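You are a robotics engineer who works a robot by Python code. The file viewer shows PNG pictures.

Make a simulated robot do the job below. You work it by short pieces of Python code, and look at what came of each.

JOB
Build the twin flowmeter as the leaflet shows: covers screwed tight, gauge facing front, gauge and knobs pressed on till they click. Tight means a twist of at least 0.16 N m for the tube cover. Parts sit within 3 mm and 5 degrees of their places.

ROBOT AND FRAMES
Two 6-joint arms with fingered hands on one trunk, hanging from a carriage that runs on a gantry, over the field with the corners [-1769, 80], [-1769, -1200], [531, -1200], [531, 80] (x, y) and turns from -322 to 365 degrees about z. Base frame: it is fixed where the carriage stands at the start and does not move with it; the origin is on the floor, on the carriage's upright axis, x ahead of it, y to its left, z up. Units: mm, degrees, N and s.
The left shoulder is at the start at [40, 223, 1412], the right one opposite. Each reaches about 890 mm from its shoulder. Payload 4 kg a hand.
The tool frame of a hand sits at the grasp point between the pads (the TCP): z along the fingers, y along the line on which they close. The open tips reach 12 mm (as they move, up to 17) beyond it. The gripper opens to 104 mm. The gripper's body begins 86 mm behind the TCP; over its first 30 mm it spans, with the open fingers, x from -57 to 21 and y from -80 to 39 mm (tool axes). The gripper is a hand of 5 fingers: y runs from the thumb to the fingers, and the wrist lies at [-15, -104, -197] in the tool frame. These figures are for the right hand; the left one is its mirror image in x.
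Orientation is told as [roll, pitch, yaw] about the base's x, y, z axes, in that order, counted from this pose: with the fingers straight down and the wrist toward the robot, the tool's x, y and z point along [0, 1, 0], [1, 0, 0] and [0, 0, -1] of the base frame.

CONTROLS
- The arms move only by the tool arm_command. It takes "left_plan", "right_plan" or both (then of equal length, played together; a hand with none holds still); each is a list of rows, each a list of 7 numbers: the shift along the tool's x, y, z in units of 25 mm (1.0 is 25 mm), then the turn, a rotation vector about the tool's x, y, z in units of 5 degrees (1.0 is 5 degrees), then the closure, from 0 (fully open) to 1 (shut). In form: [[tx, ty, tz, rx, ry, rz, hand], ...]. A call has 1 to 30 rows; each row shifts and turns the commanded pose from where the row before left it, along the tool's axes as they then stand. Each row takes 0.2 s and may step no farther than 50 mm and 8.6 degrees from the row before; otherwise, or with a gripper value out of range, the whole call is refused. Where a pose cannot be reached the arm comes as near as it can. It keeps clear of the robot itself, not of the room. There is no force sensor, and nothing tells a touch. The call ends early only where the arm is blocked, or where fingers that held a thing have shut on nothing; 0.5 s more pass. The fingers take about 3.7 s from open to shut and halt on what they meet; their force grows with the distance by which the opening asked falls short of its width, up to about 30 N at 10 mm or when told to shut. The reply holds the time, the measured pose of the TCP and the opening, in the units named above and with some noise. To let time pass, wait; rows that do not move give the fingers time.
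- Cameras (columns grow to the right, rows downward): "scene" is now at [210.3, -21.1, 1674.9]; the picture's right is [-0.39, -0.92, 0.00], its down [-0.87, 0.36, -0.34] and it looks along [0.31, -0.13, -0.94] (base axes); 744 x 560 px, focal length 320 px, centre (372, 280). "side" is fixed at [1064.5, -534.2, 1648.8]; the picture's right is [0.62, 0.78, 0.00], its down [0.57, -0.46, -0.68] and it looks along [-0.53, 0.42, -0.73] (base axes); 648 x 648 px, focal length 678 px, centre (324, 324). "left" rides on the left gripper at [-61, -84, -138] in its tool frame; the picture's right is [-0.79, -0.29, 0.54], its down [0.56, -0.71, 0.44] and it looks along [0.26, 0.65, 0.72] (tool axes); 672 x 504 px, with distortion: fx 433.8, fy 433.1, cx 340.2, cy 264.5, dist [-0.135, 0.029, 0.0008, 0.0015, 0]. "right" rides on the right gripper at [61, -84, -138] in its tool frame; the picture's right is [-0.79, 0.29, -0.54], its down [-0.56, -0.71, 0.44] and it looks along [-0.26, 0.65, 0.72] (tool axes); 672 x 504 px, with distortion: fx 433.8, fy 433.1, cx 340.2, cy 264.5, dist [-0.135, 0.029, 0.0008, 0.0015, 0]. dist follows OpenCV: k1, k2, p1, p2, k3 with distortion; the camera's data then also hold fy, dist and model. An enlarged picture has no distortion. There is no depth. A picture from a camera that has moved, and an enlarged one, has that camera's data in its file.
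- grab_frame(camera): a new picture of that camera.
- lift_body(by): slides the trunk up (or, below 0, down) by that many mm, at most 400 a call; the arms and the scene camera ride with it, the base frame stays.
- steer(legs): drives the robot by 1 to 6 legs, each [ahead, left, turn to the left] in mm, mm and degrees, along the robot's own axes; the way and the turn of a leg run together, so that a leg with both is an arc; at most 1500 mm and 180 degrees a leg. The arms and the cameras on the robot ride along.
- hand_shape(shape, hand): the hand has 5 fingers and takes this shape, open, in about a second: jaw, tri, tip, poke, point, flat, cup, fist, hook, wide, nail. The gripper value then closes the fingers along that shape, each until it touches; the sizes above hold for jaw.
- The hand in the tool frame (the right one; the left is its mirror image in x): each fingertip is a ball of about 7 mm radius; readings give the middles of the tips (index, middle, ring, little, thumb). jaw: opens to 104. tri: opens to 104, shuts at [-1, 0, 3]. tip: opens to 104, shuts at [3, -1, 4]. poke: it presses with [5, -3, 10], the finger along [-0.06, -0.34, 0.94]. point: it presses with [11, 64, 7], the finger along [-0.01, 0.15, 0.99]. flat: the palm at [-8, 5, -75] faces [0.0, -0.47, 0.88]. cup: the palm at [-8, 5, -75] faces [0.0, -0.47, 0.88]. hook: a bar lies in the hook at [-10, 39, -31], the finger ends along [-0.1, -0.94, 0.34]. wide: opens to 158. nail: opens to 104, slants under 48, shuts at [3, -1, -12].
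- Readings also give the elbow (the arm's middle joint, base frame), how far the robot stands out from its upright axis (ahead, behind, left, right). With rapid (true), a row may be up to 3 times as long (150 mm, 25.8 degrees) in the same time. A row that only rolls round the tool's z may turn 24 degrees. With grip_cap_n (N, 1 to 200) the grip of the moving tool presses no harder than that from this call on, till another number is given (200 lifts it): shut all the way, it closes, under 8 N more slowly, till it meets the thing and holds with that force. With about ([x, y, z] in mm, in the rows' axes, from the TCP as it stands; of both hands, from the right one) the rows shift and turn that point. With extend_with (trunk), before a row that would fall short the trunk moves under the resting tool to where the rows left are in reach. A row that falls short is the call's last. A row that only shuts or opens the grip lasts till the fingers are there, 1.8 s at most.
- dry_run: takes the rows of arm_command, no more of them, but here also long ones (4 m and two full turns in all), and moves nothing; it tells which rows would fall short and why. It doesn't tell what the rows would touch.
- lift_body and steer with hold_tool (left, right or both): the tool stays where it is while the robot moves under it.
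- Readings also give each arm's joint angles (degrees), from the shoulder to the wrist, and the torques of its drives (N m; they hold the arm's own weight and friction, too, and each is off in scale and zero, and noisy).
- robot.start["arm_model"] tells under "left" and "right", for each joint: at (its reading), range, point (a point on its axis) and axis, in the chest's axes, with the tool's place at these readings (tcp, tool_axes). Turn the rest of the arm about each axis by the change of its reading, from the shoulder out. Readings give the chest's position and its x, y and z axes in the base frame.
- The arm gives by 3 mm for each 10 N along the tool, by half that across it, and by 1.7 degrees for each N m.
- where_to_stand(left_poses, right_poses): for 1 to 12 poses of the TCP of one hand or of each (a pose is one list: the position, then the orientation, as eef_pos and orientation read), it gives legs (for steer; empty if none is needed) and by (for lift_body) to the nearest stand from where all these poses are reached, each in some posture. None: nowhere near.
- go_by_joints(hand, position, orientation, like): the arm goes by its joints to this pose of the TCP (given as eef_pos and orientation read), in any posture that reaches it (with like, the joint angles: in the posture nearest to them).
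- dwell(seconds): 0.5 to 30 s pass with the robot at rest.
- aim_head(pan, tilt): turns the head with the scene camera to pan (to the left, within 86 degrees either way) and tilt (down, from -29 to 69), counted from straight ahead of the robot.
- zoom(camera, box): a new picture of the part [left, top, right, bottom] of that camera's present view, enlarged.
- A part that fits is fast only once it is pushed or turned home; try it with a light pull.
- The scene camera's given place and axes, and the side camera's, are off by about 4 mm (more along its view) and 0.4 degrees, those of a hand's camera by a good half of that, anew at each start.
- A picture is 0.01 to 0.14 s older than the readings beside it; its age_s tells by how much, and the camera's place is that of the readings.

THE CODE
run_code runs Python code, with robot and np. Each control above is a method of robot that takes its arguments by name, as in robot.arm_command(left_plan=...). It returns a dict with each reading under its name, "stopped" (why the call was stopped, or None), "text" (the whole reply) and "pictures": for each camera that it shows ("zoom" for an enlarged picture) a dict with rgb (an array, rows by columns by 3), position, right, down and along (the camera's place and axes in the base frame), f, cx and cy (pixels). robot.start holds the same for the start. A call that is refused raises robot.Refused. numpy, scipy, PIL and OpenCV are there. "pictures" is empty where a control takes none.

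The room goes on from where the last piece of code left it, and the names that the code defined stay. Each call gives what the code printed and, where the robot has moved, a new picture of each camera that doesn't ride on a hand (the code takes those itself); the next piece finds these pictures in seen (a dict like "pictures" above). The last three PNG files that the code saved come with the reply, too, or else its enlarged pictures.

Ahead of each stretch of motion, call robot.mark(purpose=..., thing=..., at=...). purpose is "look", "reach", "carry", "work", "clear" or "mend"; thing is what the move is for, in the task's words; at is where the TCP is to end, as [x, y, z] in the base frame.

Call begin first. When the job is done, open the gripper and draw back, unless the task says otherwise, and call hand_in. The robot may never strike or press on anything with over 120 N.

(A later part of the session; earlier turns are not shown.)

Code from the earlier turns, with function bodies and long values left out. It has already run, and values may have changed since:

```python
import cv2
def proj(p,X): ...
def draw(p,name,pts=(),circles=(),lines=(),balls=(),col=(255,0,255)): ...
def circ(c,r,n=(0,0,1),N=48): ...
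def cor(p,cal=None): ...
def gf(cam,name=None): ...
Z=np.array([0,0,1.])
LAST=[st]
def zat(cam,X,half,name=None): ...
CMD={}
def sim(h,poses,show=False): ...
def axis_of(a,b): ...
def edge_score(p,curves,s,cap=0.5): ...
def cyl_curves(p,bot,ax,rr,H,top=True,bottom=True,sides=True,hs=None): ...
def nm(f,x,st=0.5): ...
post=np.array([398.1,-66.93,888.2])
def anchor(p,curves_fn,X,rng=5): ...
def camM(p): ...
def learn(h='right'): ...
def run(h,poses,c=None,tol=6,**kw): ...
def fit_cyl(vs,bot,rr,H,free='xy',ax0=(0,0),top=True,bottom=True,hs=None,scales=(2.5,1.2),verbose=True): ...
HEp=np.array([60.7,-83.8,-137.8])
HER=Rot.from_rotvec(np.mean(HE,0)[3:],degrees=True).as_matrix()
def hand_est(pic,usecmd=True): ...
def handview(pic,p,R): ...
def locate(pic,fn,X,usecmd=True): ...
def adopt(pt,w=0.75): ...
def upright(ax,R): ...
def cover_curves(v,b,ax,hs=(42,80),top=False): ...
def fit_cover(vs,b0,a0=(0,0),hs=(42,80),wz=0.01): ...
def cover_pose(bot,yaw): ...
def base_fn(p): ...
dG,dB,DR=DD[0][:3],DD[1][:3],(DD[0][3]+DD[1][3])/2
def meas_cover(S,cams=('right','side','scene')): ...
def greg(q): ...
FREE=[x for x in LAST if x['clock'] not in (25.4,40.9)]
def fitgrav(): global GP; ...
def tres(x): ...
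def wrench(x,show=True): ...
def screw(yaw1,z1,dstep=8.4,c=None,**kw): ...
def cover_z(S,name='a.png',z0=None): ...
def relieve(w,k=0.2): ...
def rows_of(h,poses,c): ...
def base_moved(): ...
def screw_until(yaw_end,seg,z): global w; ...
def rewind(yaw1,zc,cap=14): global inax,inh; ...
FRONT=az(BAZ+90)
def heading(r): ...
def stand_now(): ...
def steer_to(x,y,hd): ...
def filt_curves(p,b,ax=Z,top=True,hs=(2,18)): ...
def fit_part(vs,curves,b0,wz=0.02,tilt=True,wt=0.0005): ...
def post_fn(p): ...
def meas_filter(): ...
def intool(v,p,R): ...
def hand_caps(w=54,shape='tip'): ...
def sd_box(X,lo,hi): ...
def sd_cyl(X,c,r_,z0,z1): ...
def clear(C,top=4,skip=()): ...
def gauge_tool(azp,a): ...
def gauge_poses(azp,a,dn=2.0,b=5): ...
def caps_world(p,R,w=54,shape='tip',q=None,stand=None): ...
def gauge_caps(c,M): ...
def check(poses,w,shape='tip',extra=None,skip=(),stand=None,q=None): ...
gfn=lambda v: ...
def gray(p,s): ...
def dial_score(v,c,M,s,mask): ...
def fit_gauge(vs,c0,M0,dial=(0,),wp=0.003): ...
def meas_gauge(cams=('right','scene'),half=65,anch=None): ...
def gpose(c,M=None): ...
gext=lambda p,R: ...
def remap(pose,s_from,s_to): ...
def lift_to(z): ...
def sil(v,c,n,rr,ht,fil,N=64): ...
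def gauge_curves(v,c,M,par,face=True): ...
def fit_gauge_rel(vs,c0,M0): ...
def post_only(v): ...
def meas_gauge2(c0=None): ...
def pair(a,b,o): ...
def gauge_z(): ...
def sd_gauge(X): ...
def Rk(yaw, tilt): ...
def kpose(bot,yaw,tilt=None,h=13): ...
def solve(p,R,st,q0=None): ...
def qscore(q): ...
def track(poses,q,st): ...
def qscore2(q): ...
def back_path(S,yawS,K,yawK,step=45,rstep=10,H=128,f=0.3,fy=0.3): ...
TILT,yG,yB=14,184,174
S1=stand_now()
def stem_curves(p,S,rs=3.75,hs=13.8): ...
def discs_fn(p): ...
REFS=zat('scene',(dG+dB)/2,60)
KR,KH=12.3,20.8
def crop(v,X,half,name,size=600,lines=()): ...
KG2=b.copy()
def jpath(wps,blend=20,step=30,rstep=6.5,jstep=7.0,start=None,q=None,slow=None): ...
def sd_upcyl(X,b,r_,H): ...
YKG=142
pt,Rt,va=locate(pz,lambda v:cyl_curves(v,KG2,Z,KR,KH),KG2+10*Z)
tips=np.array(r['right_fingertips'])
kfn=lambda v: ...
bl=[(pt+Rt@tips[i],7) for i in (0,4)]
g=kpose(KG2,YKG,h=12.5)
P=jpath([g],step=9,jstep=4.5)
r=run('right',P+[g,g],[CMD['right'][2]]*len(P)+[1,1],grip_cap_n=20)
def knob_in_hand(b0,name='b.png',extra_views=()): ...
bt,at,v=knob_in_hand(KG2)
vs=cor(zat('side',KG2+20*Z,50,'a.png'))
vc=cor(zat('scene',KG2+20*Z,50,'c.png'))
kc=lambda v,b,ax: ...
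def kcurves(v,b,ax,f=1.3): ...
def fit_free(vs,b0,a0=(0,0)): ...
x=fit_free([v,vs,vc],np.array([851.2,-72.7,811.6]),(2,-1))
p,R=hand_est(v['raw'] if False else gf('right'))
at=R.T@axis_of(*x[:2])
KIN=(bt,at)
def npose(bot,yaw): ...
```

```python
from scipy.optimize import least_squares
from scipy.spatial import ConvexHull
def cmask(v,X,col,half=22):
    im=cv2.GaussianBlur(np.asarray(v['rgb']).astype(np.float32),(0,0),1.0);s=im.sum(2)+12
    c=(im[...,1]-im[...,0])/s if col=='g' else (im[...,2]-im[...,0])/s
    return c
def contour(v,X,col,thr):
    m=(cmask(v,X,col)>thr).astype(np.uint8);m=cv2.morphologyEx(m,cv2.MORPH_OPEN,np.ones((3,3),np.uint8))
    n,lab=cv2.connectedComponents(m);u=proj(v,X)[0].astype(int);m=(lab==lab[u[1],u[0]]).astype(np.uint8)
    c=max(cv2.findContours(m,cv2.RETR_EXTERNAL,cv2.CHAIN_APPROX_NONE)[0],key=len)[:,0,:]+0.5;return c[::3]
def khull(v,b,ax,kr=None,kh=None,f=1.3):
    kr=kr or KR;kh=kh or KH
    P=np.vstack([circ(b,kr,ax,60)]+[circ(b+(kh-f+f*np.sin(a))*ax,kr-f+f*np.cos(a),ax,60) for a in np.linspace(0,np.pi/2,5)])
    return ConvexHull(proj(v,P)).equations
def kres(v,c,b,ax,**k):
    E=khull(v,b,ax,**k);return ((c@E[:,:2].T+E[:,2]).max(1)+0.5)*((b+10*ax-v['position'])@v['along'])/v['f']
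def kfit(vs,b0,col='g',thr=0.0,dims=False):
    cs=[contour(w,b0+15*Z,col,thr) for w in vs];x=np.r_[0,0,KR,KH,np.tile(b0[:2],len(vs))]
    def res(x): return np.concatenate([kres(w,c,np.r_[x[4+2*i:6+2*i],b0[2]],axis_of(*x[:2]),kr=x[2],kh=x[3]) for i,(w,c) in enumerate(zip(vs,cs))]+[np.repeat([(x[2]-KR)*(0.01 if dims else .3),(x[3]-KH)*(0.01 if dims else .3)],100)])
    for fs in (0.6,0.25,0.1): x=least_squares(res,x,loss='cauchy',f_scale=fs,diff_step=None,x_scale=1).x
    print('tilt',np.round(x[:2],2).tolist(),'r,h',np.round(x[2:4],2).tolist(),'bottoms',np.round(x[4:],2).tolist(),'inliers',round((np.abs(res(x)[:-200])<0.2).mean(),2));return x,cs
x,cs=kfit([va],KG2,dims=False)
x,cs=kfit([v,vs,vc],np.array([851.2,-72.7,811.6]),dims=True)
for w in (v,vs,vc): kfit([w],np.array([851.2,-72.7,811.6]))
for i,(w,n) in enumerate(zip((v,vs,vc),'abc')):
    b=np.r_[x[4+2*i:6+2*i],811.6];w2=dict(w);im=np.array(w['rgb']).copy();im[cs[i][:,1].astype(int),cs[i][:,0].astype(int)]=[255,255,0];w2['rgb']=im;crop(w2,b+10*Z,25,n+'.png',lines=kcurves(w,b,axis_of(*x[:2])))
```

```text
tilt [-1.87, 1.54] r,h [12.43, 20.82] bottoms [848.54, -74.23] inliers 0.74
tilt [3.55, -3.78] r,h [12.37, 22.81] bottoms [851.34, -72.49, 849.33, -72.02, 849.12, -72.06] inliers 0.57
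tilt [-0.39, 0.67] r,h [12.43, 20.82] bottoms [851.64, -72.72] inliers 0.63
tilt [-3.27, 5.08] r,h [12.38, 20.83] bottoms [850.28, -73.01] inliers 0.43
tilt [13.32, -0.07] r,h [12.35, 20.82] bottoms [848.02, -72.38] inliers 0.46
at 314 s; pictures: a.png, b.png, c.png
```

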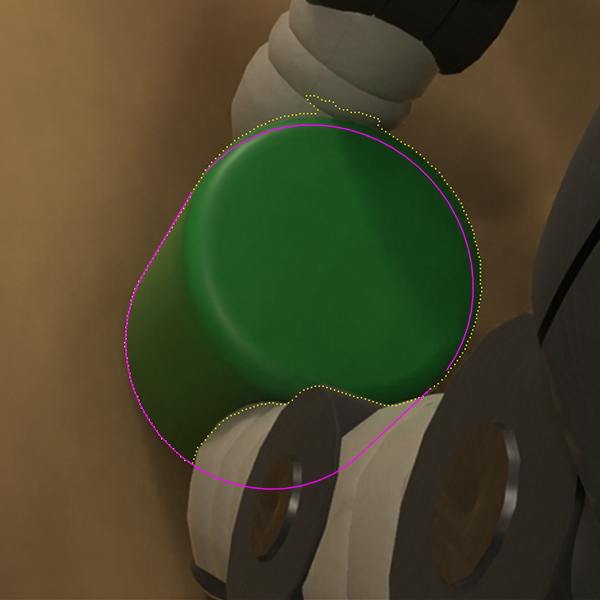

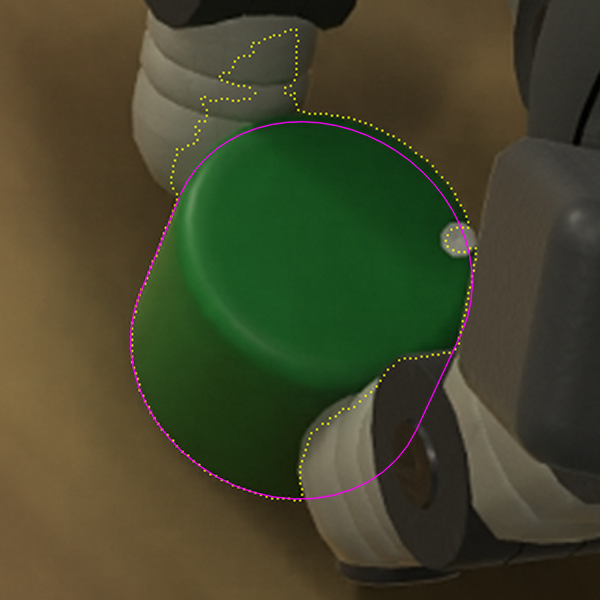

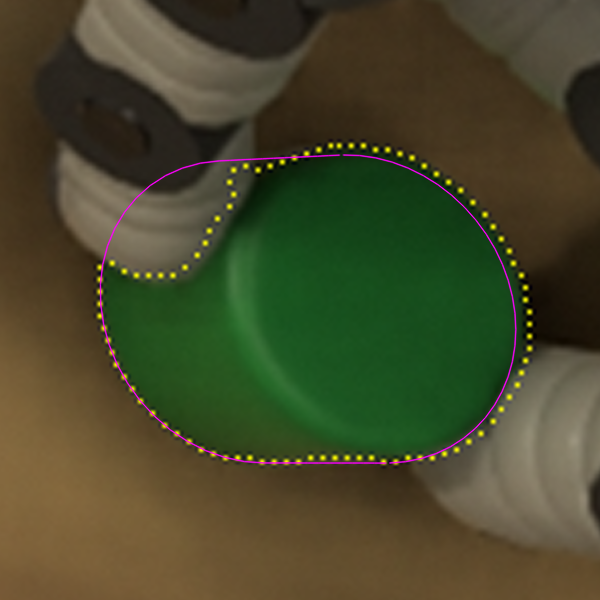

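```python
def tool_of(v):
    R=camM(v['raw'])@HER.T;return v['raw']['position']-R@HEp,R
p,R=tool_of(v);KIN=(R.T@(np.array([851.5,-72.8,811.55])-p),R.T@axis_of(0.8,0));print(np.round(KIN,3).tolist())
VK0=v
def knob_caps(p,R):
    b=p+R@KIN[0];a=R@KIN[1];e=np.cross(a,[1,0,0]);e/=np.linalg.norm(e);f=np.cross(a,e)
    return [('knob',b+a*2+10.4*(np.cos(t)*e+np.sin(t)*f),b+a*19+10.4*(np.cos(t)*e+np.sin(t)*f),2.2) for t in np.arange(12)*np.pi/6]
c0=CMD['right']
def carry_wps(S,yS,yK,xm=590):
    return [(CMD['right'][0]+60*Z,CMD['right'][1]),npose([xm,0,1005],yS-0.15*(yS-yK)),npose(S+22*FRONT+145*Z,yS),npose(S+3*FRONT+55*Z,yS),npose(S+22*Z,yS)]
W=carry_wps(dG,188,YKG)
slow=lambda p: 12 if p[2]<850 else np.interp(np.linalg.norm(p-dG),[30,100,200,300],[8,16,26,36])
PC=jpath(W,[35,80,45,15],36,jstep=7,slow=slow);print(len(PC),sim('right',PC))
q=np.array(LAST[-1]['right_joint angles']);Q=track(PC,q,S1)
for (p_,R_),q_ in zip(PC,Q): print(p_,q_,clear(caps_world(p_,R_,22,'tip',q_,S1)+knob_caps(p_,R_),2,('green',)))
```

```text
[[-1.85, -2.493, 14.992], [0.232, -0.01, -0.973]]
32 (np.float64(27.1), np.float64(6.8))
[850.5 -70.5 830.7] [ -19.    38.6    0.    39.9  125.5  -48.7 -101.3] [(3.9, 'board', 'knob'), (12.9, 'table', 'knob')]
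[850.5 -70.5 840.7] [-23.3  40.    0.   46.8 126.2 -46.  -98. ] [(13.8, 'board', 'knob'), (19.8, 'holder', 'knob')]
[850.5 -70.5 853. ] [-27.5  41.8   0.   53.3 127.2 -43.2 -95.1] [(22.8, 'holder', 'knob'), (26.2, 'board', 'knob')]
[849.2 -70.1 868.4] [-31.9  44.1   0.   60.1 128.5 -40.  -92.1] [(33.0, 'holder', 'knob'), (41.5, 'board', 'knob')]
[842.5 -68.3 883.7] [-35.9  46.3   0.   66.9 129.  -36.3 -88.6] [(47.1, 'holder', 'knob'), (56.8, 'board', 'knob')]
[827.4 -64.2 898. ] [-38.   48.2   0.   73.3 125.3 -34.4 -84. ] [(63.3, 'holder', 'knob'), (71.1, 'board', 'knob')]
[805.9 -58.3 909.3] [-38.6  49.1   0.   79.2 118.6 -33.5 -77.8] [(81.2, 'holder', 'knob'), (82.5, 'board', 'knob')]
[785.3 -52.6 919.8] [-38.6  49.6   0.   84.  111.8 -33.4 -71.8] [(93.0, 'board', 'knob'), (100.3, 'holder', 'knob')]
[764.2 -46.9 930.4] [-37.9  49.8   0.   88.2 105.  -34.4 -66. ] [(103.6, 'board', 'knob'), (112.6, 'table', 'knob')]
[741.2 -40.5 942.1] [-36.6  49.5   0.   92.   98.2 -36.6 -60.5] [(115.3, 'board', 'knob'), (119.0, 'leaflet', 'little')]
[714.2 -33.2 955.8] [-34.1  48.7   0.   95.6  91.4 -40.5 -55.6] [(104.4, 'leaflet', 'little'), (129.0, 'board', 'knob')]
[684.8 -25.1 970.6] [-30.4  47.2   0.   98.6  85.4 -46.2 -51.8] [(97.6, 'leaflet', 'little'), (118.9, 'shelf', 'wrist')]
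[657.2 -17.5 984.6] [-26.2  45.    0.  100.6  80.8 -52.6 -49.7] [(99.8, 'leaflet', 'little'), (102.7, 'shelf', 'wrist')]
[631.8 -11.2 996.2] [-21.6  42.2   0.  101.6  77.1 -59.4 -49. ] [(89.9, 'shelf', 'wrist'), (101.3, 'cloth', 'wrist')]
[ 608.7   -6.5 1004.4] [-17.   38.9   0.  101.6  73.9 -66.2 -49.7] [(79.8, 'shelf', 'wrist'), (88.8, 'cloth', 'wrist')]
[ 584.6   -2.6 1010.9] [-12.7  35.    0.  101.4  70.4 -72.  -49.8] [(73.3, 'shelf', 'wrist'), (79.6, 'cloth', 'wrist')]
[ 558.9    0.4 1015.7] [ -9.   30.8   0.  101.1  66.4 -76.1 -49. ] [(70.1, 'covG', 'index'), (70.5, 'shelf', 'wrist')]
[ 534.1    2.4 1018.2] [ -5.5  26.5   0.  100.1  62.5 -79.8 -48.9] [(57.9, 'covG', 'index'), (68.2, 'shelf', 'wrist')]
[ 510.2    3.5 1018.9] [ -2.3  22.4   0.   98.6  58.8 -82.8 -49.4] [(50.2, 'covG', 'index'), (66.0, 'shelf', 'wrist')]
[ 487.3    4.1 1018.6] [  0.7  18.5   0.   96.7  55.3 -85.1 -50.3] [(44.7, 'covG', 'knob'), (63.9, 'shelf', 'wrist')]
[ 465.1    4.6 1018.3] [  3.5  14.9   0.   94.6  52.  -86.9 -51.3] [(42.9, 'covG', 'knob'), (61.9, 'shelf', 'wrist')]
[ 444.1    4.3 1014. ] [  6.2  11.5   0.   91.5  48.9 -87.9 -53.1] [(42.8, 'covG', 'knob'), (58.7, 'shelf', 'wrist')]
[ 429.2    2.  1000.7] [  7.9   8.9   0.   87.4  46.5 -86.9 -55.5] [(39.5, 'covG', 'knob'), (55.2, 'shelf', 'wrist')]
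[424.   -1.5 983.1] [  8.5   7.6   0.   83.7  45.3 -84.7 -57.8] [(35.6, 'covG', 'thumb'), (44.7, 'gauge', 'index')]
[424.1  -5.  966.3] [  8.6   7.1   0.   80.6  45.  -82.5 -59.9] [(31.0, 'covG', 'thumb'), (33.2, 'gauge', 'index')]
[424.7  -8.1 951.1] [  8.8   6.7   0.   77.5  44.9 -80.5 -61.9] [(25.7, 'covG', 'thumb'), (26.3, 'gauge', 'index')]
[425.2 -10.9 937.5] [  9.2   6.3   0.   74.6  44.9 -78.6 -63.7] [(22.4, 'gauge', 'index'), (23.0, 'covG', 'thumb')]
[425.6 -12.9 925.1] [  9.7   6.    0.   71.6  45.  -76.9 -65.4] [(20.3, 'gauge', 'index'), (21.0, 'covG', 'thumb')]
[425.9 -14.2 914. ] [ 10.4   5.8   0.   68.6  45.2 -75.2 -67.1] [(19.0, 'gauge', 'index'), (19.7, 'covG', 'thumb')]
[426.  -15.1 904.1] [ 11.1   5.7   0.   65.7  45.4 -73.7 -68.7] [(17.7, 'stems', 'knob'), (18.1, 'gauge', 'index')]
[426.1 -15.7 897.7] [ 11.7   5.6   0.   63.7  45.6 -72.7 -69.8] [(11.9, 'stems', 'knob'), (17.5, 'gauge', 'index')]
[426.2 -15.9 894.7] [ 12.    5.5   0.   62.8  45.7 -72.2 -70.3] [(9.4, 'stems', 'knob'), (17.2, 'gauge', 'index')]
at 314 s; pictures: none, as the robot has not moved
```

```python
yG=188
W=carry_wps(dG,yG,YKG)
PC=jpath(W[:3]+[npose(dG+14*FRONT+105*Z,yG)],[35,80,40],36,jstep=7,slow=slow);print(len(PC),sim('right',PC),check(PC[3:],22,'tip',knob_caps,('green',)))
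robot.mark(purpose='carry',thing='green knob',at=[float(v) for v in npose(dG,yG)[0]])
r=run('right',PC);learn();FREE.append(r)
pic=gf('right','a.png')
p,R=CMD['right'][:2]
pz=zat('right',dG+40*Z,80);pt,Rt,va=locate(pz,lambda v:[circ(dG,DR),circ(dB,DR)]+stem_curves(v,dG,3.75,14.5)+stem_curves(v,dB,3.75,14.5),dG)
print('true tcp',pt,'cmd',p)
draw(va,'b.png',lines=discs_fn(va)+kcurves(va,pt+Rt@KIN[0],Rt@KIN[1]))
vc=cor(zat('scene',(dG+dB)/2+30*Z,80,'c.png'))
```

```text
25 (np.float64(26.6), np.float64(7.0)) [(34.1, 'covG', 'thumb', 21), (34.1, 'holder', 'knob', 0), (36.6, 'covG', 'thumb', 20), (41.6, 'covG', 'knob', 19)]
t 319.0 stop None | pos [424.4, -1.1, 976.4] ori [13.4, 0.7, -172.0] w 17.6
  tips [[7.5, 13.0, 4.0], [-9.3, -1.6, -58.4], [-27.1, -4.4, -65.9], [-42.7, -7.3, -71.0], [-0.1, -18.9, 3.1]]
  q [8.9, 7.5, 0.0, 82.2, 45.3, -84.1, -58.6] tau [11.67, 2.42, -0.05, 7.25, -0.12, 0.21, 0.05] chest [521.3, -468.0, 1561.5] [523.7, -469.9, 127.6]
  rows 25 margin [26.6, 7.0] err [ 0.8  1.1 -1.3] [0.03, -0.14, 0.0]
  anchor right [-1.4, -0.88, 0.43] 1.1
true tcp [422.8  -1.7 976.9] cmd [423.8  -1.6 977.1]
at 319 s; pictures: scene, side, a.png, b.png, c.png
```

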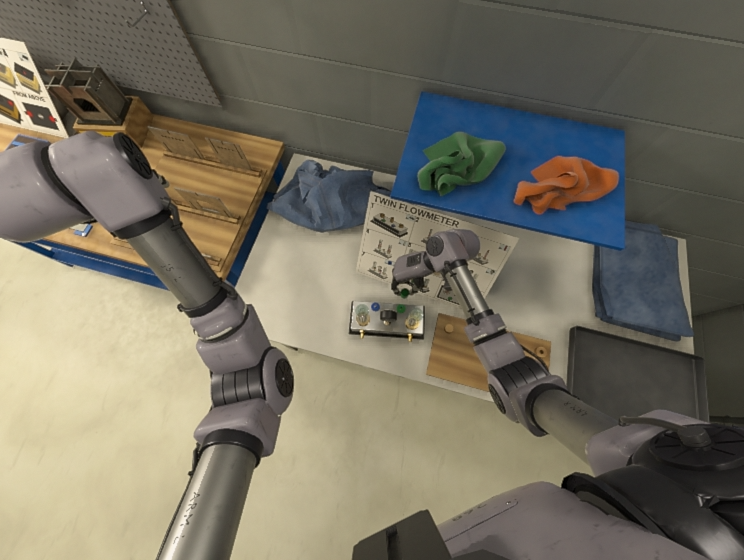

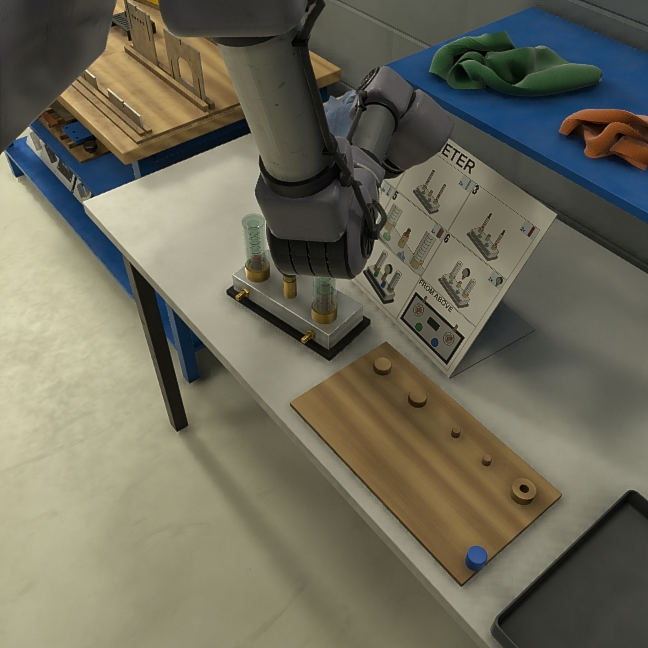

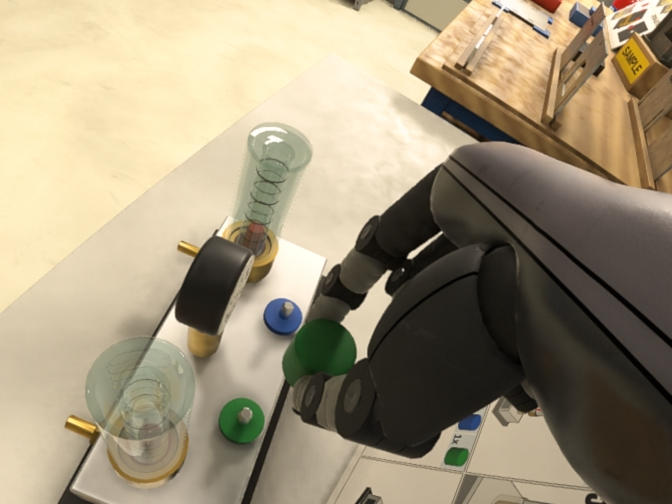

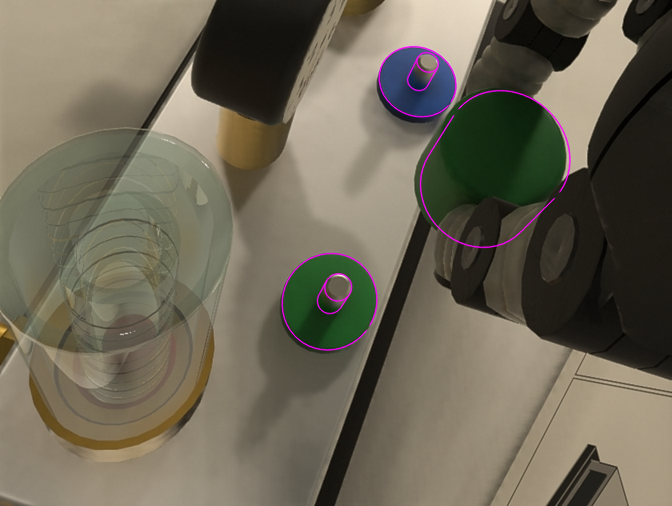

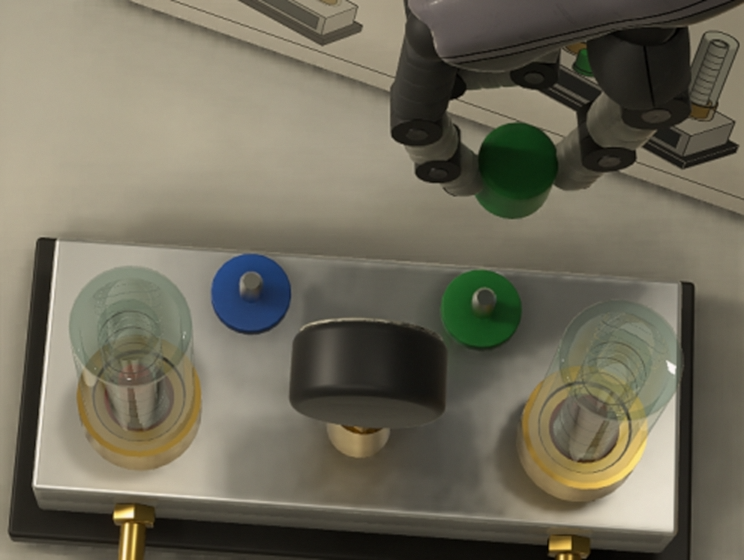

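```python
HS=15.0
for S in (dG,dB): fit_cyl([va],S,3.75,15,'rh')
def discs_fn(p): return [circ(dG,DR),circ(dB,DR)]+stem_curves(p,dG,3.75,14.5)+stem_curves(p,dB,3.75,14.5)
def remeasure(pt,Rt,sfn=discs_fn,name='a.png',wz=0.02):
    b0=pt+Rt@KIN[0]
    vh=handview(zat('right',b0+8*Z,32),pt,Rt)
    vc=anchor(cor(zat('scene',(dG+dB)/2+0.5*(b0[2]-dG[2])*Z,75)),sfn,(dG+dB)/2,3)
    b,ax=fit_part([vh,vc],kcurves,b0,wz=wz)
    fit_free([vh,vc],b)
    crop(vh,b+5*Z,26,'c1.png',lines=kcurves(vh,b,ax)+sfn(vh));crop(vc,b+5*Z,26,'c2.png',lines=kcurves(vc,b,ax)+sfn(vc));pair('c1.png','c2.png',name)
    k=(Rt.T@(b-pt),Rt.T@ax);print('KIN',np.round(k,3).tolist(),'was',np.round(KIN,3).tolist())
    tips=np.array(LAST[-1]['right_fingertips'])
    for i in (0,4):
        d=tips[i]-k[0];h=d@k[1];print('  tip',i,'height',round(h,1),'radial',np.round(d-h*k[1],1).tolist(),round(np.linalg.norm(d-h*k[1]),2))
    return b,ax,k,vh,vc
b,ax,k,vh,vc=remeasure(pt,Rt)
```

```text
{'r': 4.04, 'h': 12.87} 1.07
{'r': 3.73, 'h': 16.07} 1.06
  anchor scene [0.87, -0.66, -0.2] 1.1
part bottom [426.91, -4.44, 963.95] tilt [0.3, 0.9] 1.24
tilt [0.2 0.9] bottoms [426.9  -4.4 427.   -4.5] 1.29
KIN [[0.131, -3.532, 13.423], [0.217, -0.018, -0.976]] was [[-1.85, -2.493, 14.992], [0.232, -0.01, -0.973]]
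  tip 0 height 10.5 radial [5.1, 16.7, 0.8] 17.5
  tip 4 height 10.3 radial [-2.5, -15.2, -0.3] 15.38
at 319 s; pictures: c1.png, c2.png, a.png
```

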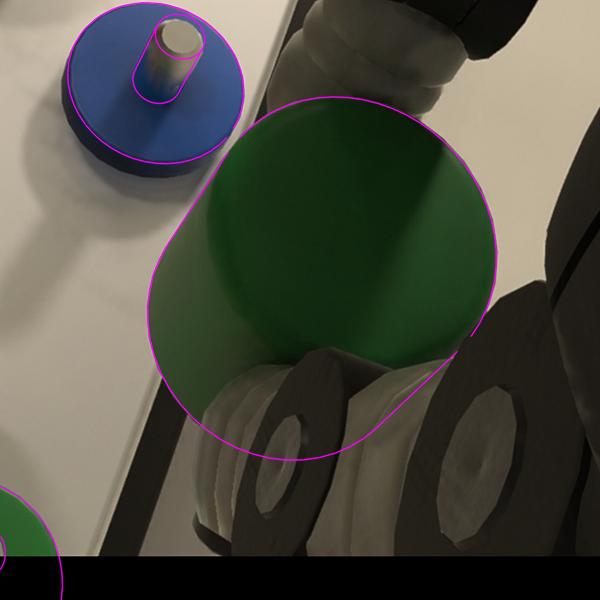

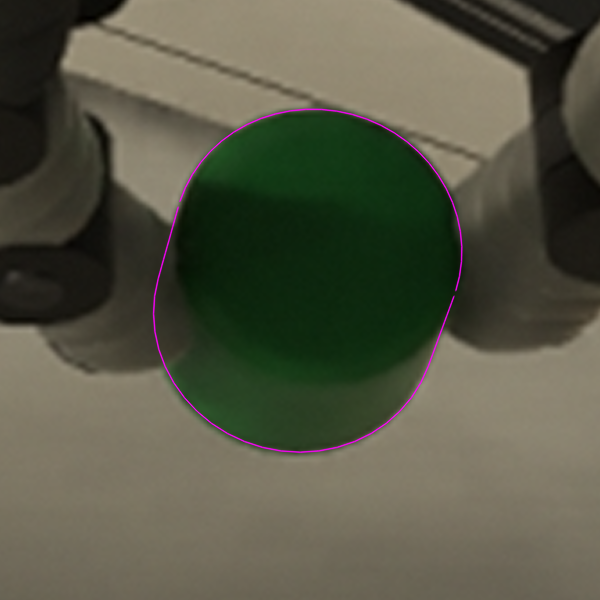

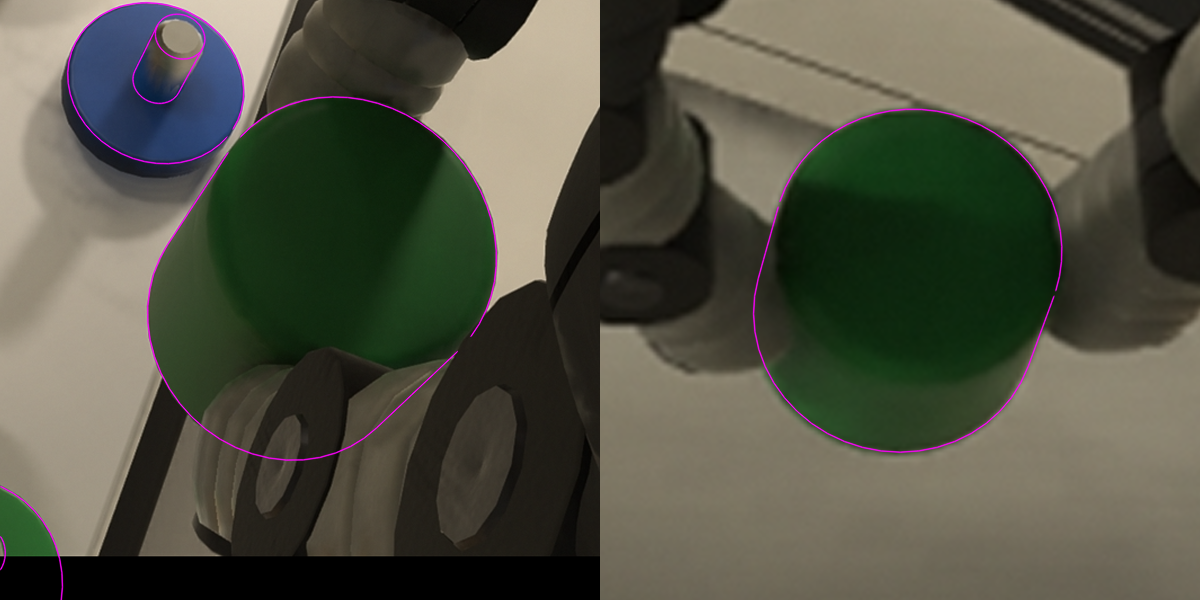

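```python
dray=(k[0]-HEp)/np.linalg.norm(k[0]-HEp)
KIN=(k[0]+1.0*dray,k[1]);adopt(pt)
PC=jpath([npose(dG+2*FRONT+50*Z,yG),npose(dG+20*Z,yG)],15,20,jstep=5,slow=slow);print(len(PC),sim('right',PC),check(PC,22,'tip',knob_caps,('green',)))
r=run('right',PC);learn();FREE.append(r)
pic=gf('right','b.png')
def afn(v): return [circ(dG,DR),circ(dB,DR)]+stem_curves(v,dB,3.75,14.5)+cyl_curves(v,post-36*Z,Z,10.94,36,top=False)
def gdisc(v): return cyl_curves(v,dG-5.5*Z,Z,DR,5.5)
pz=zat('right',dG+15*Z,45);pt,Rt,va=locate(pz,gdisc,dG)
print('true tcp',pt,'cmd',CMD['right'][0])
draw(va,'c.png',lines=gdisc(va)+kcurves(va,pt+Rt@KIN[0],Rt@KIN[1]))
vv=zat('scene',(dG+dB)/2+10*Z,60,'a.png')
```

```text
9 (np.float64(28.1), np.float64(2.7)) [(7.8, 'stems', 'knob', 8), (9.9, 'stems', 'knob', 7), (14.9, 'stems', 'knob', 6), (19.4, 'gauge', 'index', 5)]
t 321.1 stop None | pos [427.1, -12.7, 890.6] ori [12.7, 0.9, -171.9] w 17.6
  tips [[7.5, 13.0, 4.0], [-9.3, -1.6, -58.4], [-27.1, -4.4, -65.9], [-42.7, -7.3, -71.0], [-0.1, -18.9, 3.1]]
  q [12.0, 5.4, 0.0, 62.4, 45.1, -71.6, -70.8] tau [11.95, 2.17, 0.27, 6.59, -0.05, 0.02, 0.06] chest [521.3, -467.9, 1561.5] [523.7, -469.9, 127.6]
  rows 9 margin [28.1, 2.7] err [ 1.8  2.1 -1. ] [-0.16, 0.13, 0.11]
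  anchor right [-0.87, -1.14, 0.33] 0.76
true tcp [426.3 -14.5 891. ] cmd [425.8 -14.1 891.3]
at 321 s; pictures: scene, side, b.png, c.png, a.png
```

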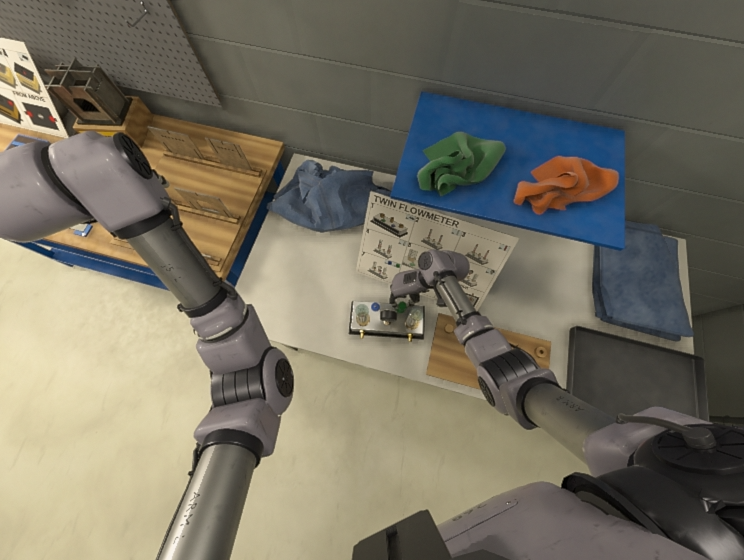

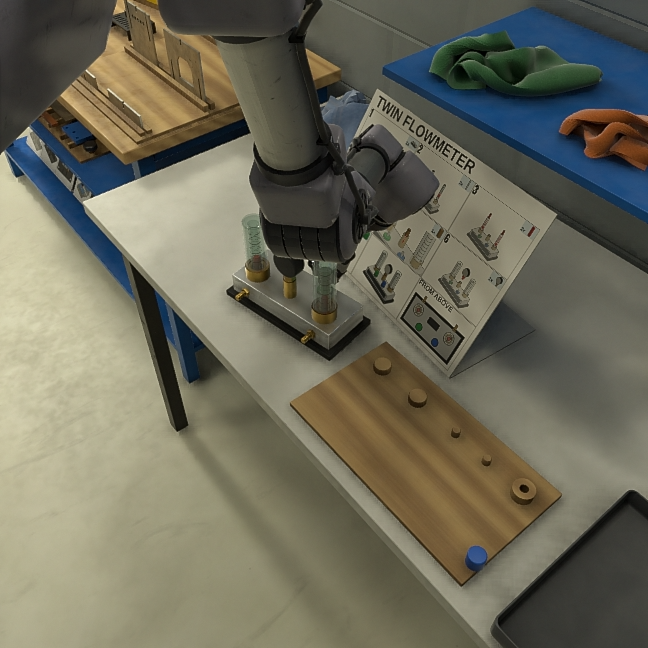

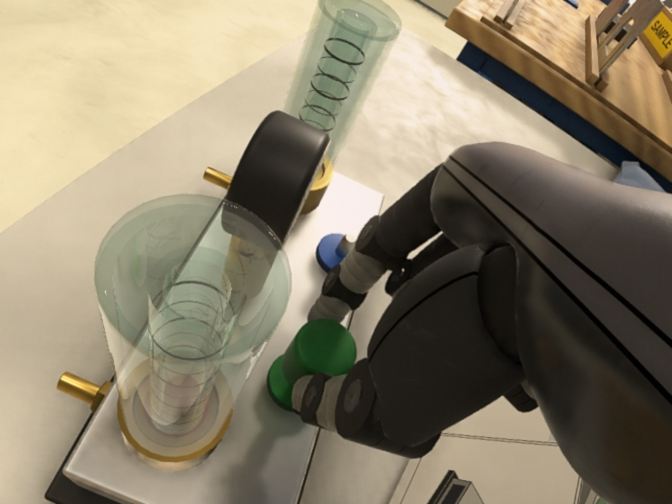

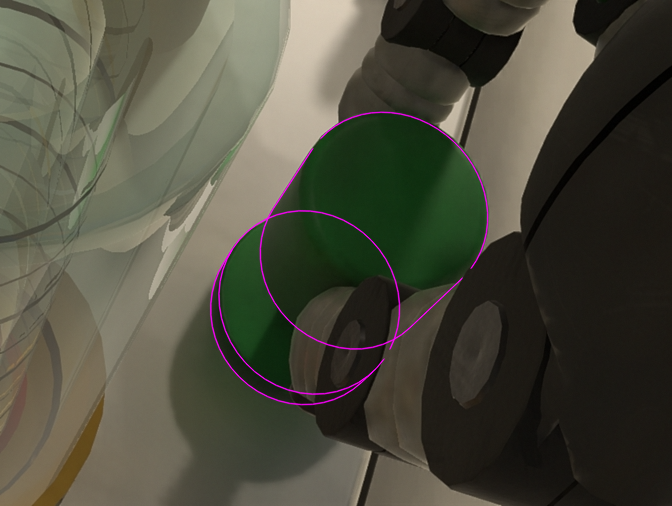

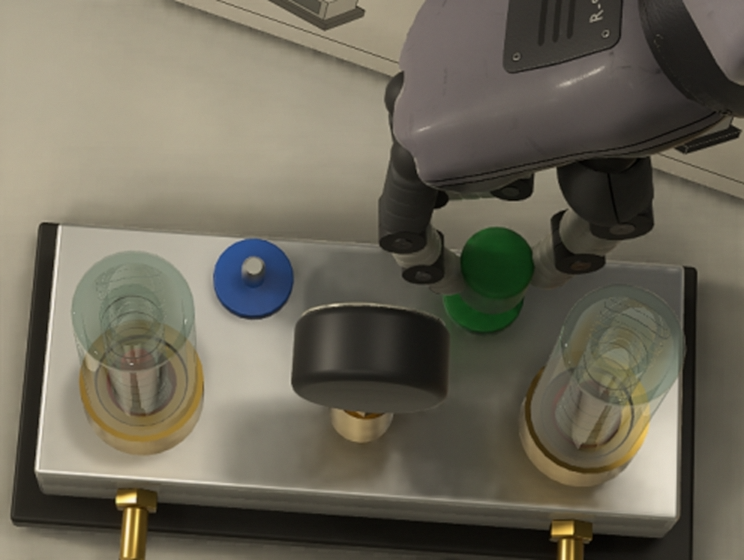

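```python
def dfn2(v): return cyl_curves(v,dG-5.5*Z,Z,DR,5.5)+cyl_curves(v,dB-5.5*Z,Z,DR,5.5)
ra=anchor(cor(REFS),dfn2,(dG+dB)/2,3);SHIFT=ra['position']-cor(REFS)['position']
for S in (dG,dB): fit_cyl([ra],S-5.5*Z,DR,5.5,'xy');fit_cyl([ra],S+14*Z,2.9,1,'xy',bottom=False)
print(REFS['position'],vv['position'],np.round(camM(REFS)-camM(vv),5).tolist())
vc=anchor(cor(vv),dfn2,(dG+dB)/2,2)
for S in (dG,dB): fit_cyl([vc],S-5.5*Z,DR,5.5,'xy')
b0=pt+Rt@KIN[0];print('from hand',np.round(b0,2).tolist())
b,ax=fit_part([va,vc],kcurves,b0,wz=0.02,wt=0.005)
x=fit_free([va,vc],b0)
crop(va,b+0*Z,30,'c1.png',lines=kcurves(va,b,ax)+dfn2(va));crop(vc,b+0*Z,30,'c2.png',lines=kcurves(vc,b,ax)+dfn2(vc));pair('c1.png','c2.png','a.png')
print(fitgrav());wrench(r)
```

```text
anchor scene [0.56, -0.72, -0.21] 1.72
{'x': 429.08, 'y': -17.26} 1.78
{'x': 429.01, 'y': -17.34} 1.96
{'x': 350.66, 'y': -32.29} 1.67
{'x': 350.32, 'y': -32.25} 1.3
[ 409.3 -288.  1823. ] [ 409.7 -288.1 1823. ] [[-2e-05, 4e-05, -0.00012], [8e-05, 1e-05, -2e-05], [-0.0001, -1e-05, 0.0]]
  anchor scene [0.8, -0.8, -0.23] 1.09
{'x': 429.28, 'y': -16.9} 0.67
{'x': 350.63, 'y': -32.34} 1.53
from hand [429.98, -16.93, 877.08]
part bottom [430.11, -16.99, 877.59] tilt [0.3, 0.0] 1.1
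tilt [0.3 0.8] bottoms [429.7 -17.1 430.1 -17.1] 1.1
[0.5 0.4 0.3 0.1 0.1 0.1]
  force [ 0.3 -0.1  0.4] moment [0.04, 0.03, -0.04] sd Fz,Mz 1.0 0.1 tau res [-0.33, 0.15, 0.27, -0.01, 0.01, 0.0]
at 321 s; pictures: c1.png, c2.png, a.png
```

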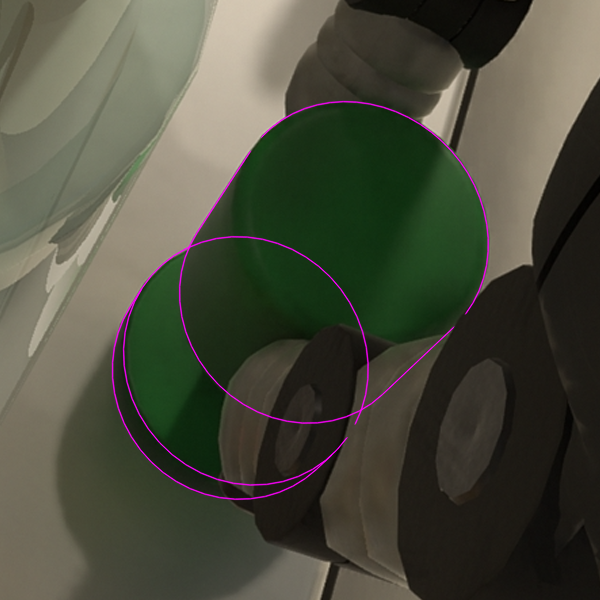

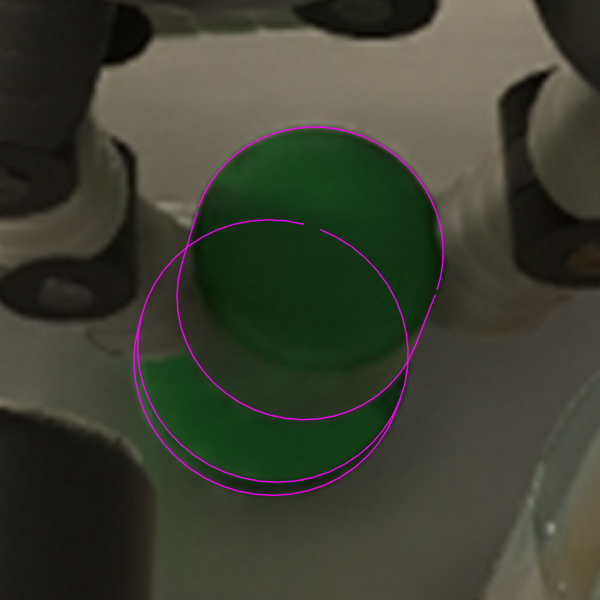

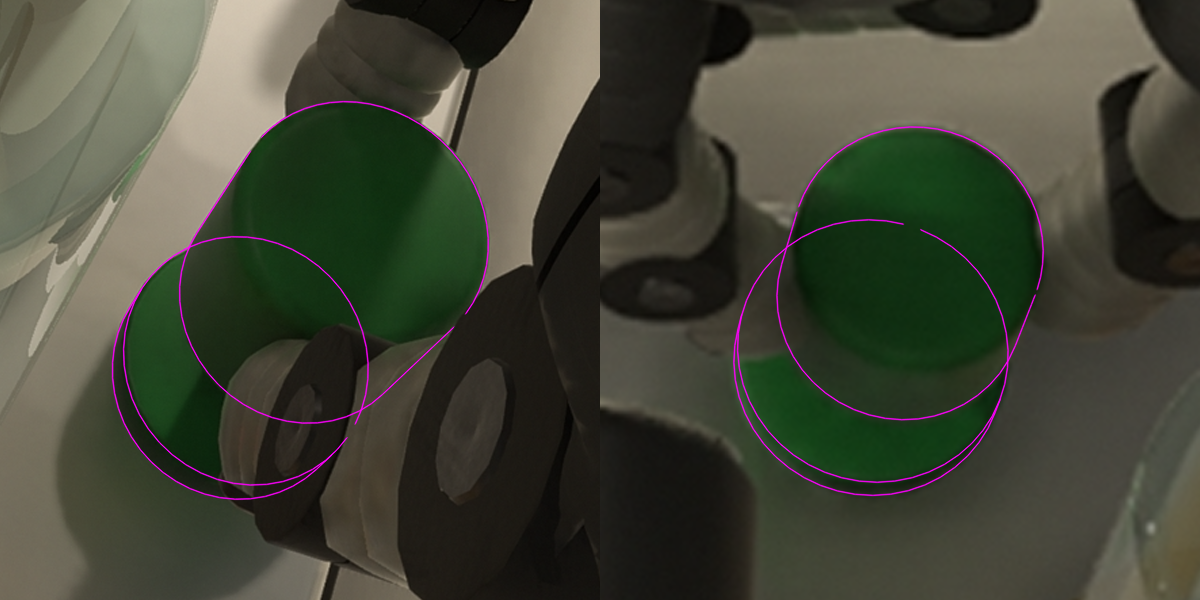

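```python
KB0=np.array([430.05,-17.0,877.5]);KC0=CMD['right'][0].copy();KR0=CMD['right'][1].copy()
def at_z(S,z): return (KC0+np.r_[S[:2],z]-KB0,KR0)
r=run('right',[at_z(dG,z) for z in (875.5,873.5,871.5,869.5,867.5,866)])
w=wrench(r)
def knob_z(S,zg,name='a.png'):
    """height of the knob's bottom, taking it as centred on the stem"""
    pz=zat('right',S+10*Z,40);p,R=hand_est(pz,False);vh=handview(pz,p,R);dfn=lambda v:cyl_curves(v,S-5.5*Z,Z,DR,5.5,top=False)
    vh=anchor(vh,dfn,S,3.5)
    vv=cor(zat('scene',(dG+dB)/2+10*Z,60));vc=anchor(vv,lambda v:sum([cyl_curves(v,D-5.5*Z,Z,DR,5.5,top=False) for D in (dG,dB)],[])+cyl_curves(v,post-36*Z,Z,10.94,20,top=False),(dG+dB)/2,2)
    zs=np.arange(zg-7,zg+9,0.1);out=[]
    for w in (vh,vc):
        sc=[edge_score(w,kcurves(w,np.r_[S[:2],z],Z),1.2) for z in zs];out.append(zs[np.argmax(sc)]);print('  knob bottom z',w['cam'],round(out[-1],2),round(max(sc),2))
    b,ax=fit_part([vh,vc],kcurves,np.r_[S[:2],out[0]],wz=0.005,wt=0.003);print('  in tool',R.T@(b-(p+vh['position']-handview(pz,p,R)['position'])))
    crop(vh,S+8*Z,28,'c1.png',lines=kcurves(vh,b,ax)+dfn(vh));crop(vc,S+8*Z,28,'c2.png',lines=kcurves(vc,b,ax)+dfn(vc));pair('c1.png','c2.png','c3.png')
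    crop(vh,S+8*Z,28,'c1.png');crop(vc,S+8*Z,28,'c2.png');pair('c1.png','c2.png','c4.png')
    import os
    for f in ('c1.png','c2.png'): os.remove(f)
    return b,vh,vc
b,vh,vc=knob_z(dG,866)
```

```text
t 322.5 stop None | pos [424.7, -13.3, 879.3] ori [12.7, 0.9, -171.9] w 17.6
  tips [[7.5, 13.0, 4.0], [-9.3, -1.6, -58.4], [-27.1, -4.4, -65.9], [-42.7, -7.3, -71.0], [-0.1, -18.9, 3.1]]
  q [13.6, 5.1, 0.0, 58.1, 45.5, -69.6, -72.9] tau [13.0, 1.6, -0.21, 6.15, 0.13, 0.02, 0.01] chest [521.3, -468.0, 1561.5] [523.7, -469.9, 127.6]
  rows 6 margin [27.9, 1.1] err [-0.1  1.  -0.5] [-0.14, 0.14, 0.16]
  force [-0.7  0.  -0.2] moment [-0.02, 0.04, 0.06] sd Fz,Mz 1.0 0.1 tau res [0.38, -0.33, -0.01, 0.17, 0.03, -0.05]
  anchor right [-0.96, -1.3, 0.37] 0.98
  anchor scene [0.9, -0.76, -0.22] 1.05
  knob bottom z right 866.4 0.7
  knob bottom z scene 864.7 1.21
part bottom [428.9, -17.69, 866.42] tilt [0.7, 0.8] 1.09
  in tool [ 0.1 -3.3 13.7]
at 323 s; pictures: scene, side, c3.png, c4.png
```

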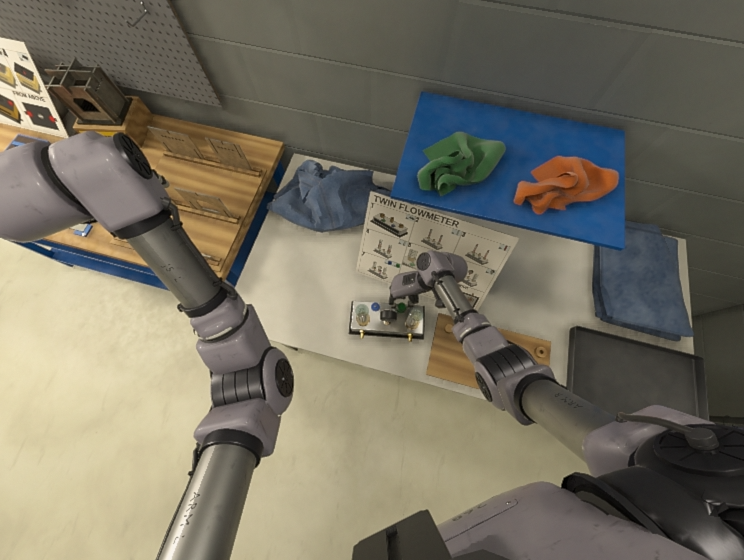

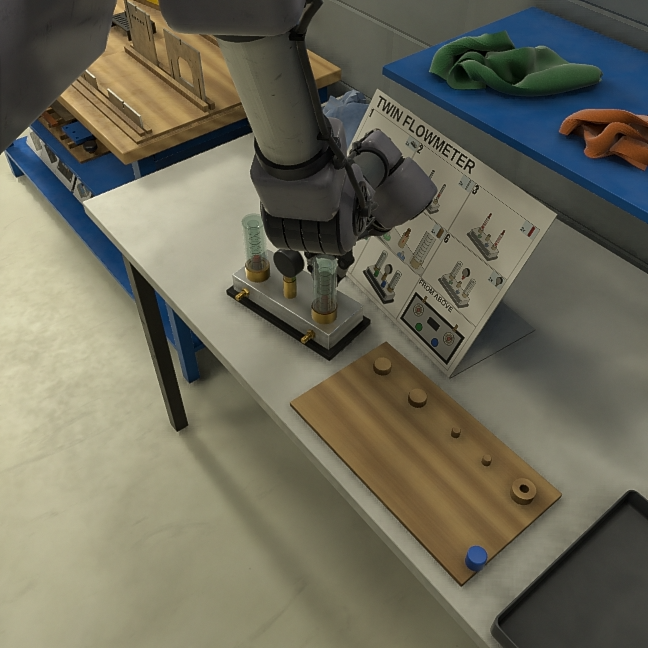

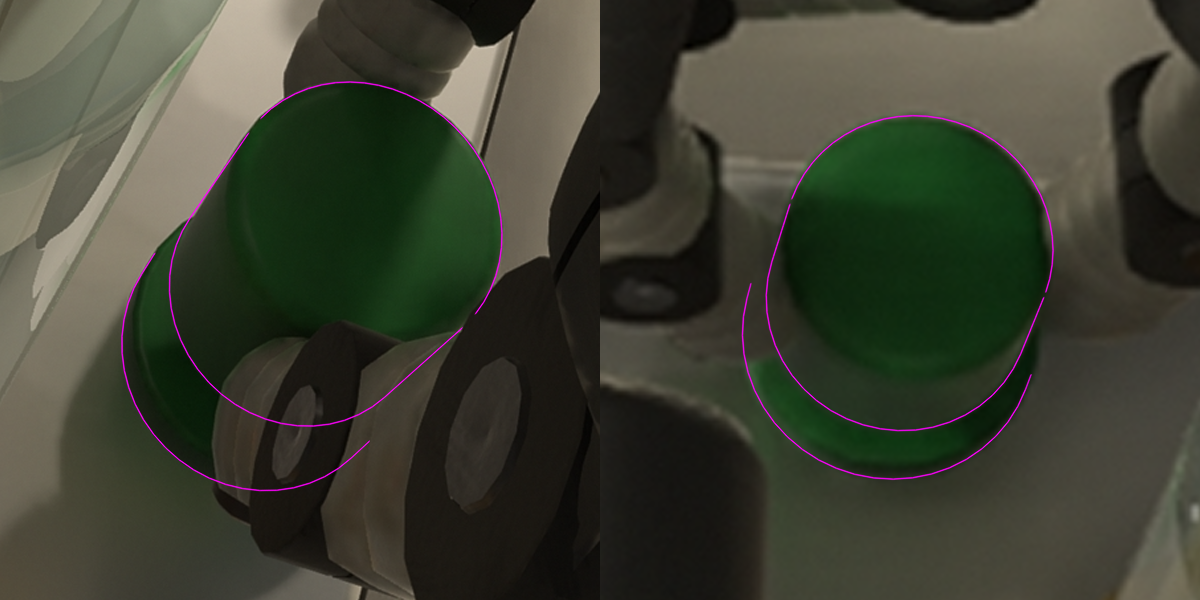

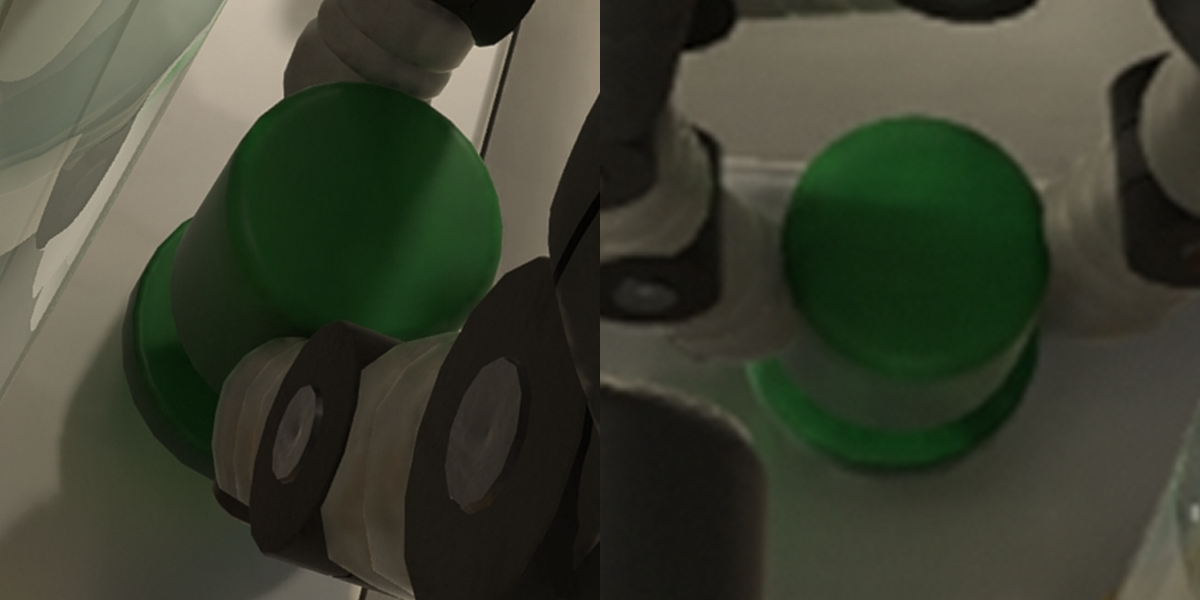

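```python
robot.mark(purpose='work',thing='green knob',at=[float(v) for v in at_z(dG,857.7)[0]])
r=run('right',[at_z(dG+[0,0.2,0],z) for z in (863.5,861,858.5,856,854,852,852)],tol=12)
w=wrench(r);b,vh,vc=knob_z(dG,859)
```

```text
t 324.0 stop None | pos [426.2, -12.2, 871.1] ori [12.8, 0.9, -171.8] w 18.3
  tips [[6.6, 12.9, 3.1], [-9.3, -1.6, -58.4], [-27.1, -4.4, -65.9], [-42.7, -7.3, -71.0], [1.5, -18.9, 3.3]]
  q [15.4, 5.0, 0.0, 53.4, 46.2, -67.9, -75.1] tau [10.18, 1.85, -0.05, 4.21, -0.86, 1.41, -0.31] chest [521.7, -466.7, 1561.0] [523.8, -469.9, 127.6]
  rows 7 margin [27.8, 1.5] err [1.4 1.9 5.3] [-0.24, 0.12, 0.26]
  force [ -2.9   3.3 -14.5] moment [0.08, -0.04, 0.01] sd Fz,Mz 1.0 0.1 tau res [-2.79, -0.06, -1.75, -0.83, 1.46, -0.37]
  anchor right [-0.96, -1.17, 0.41] 0.92
  anchor scene [0.77, -0.69, -0.2] 1.05
  knob bottom z right 858.7 0.92
  knob bottom z scene 858.5 1.1
part bottom [429.39, -17.47, 859.05] tilt [-0.4, 0.9] 1.06
  in tool [ 1.6 -3.9 12.4]
at 324 s; pictures: scene, side, c3.png, c4.png
```

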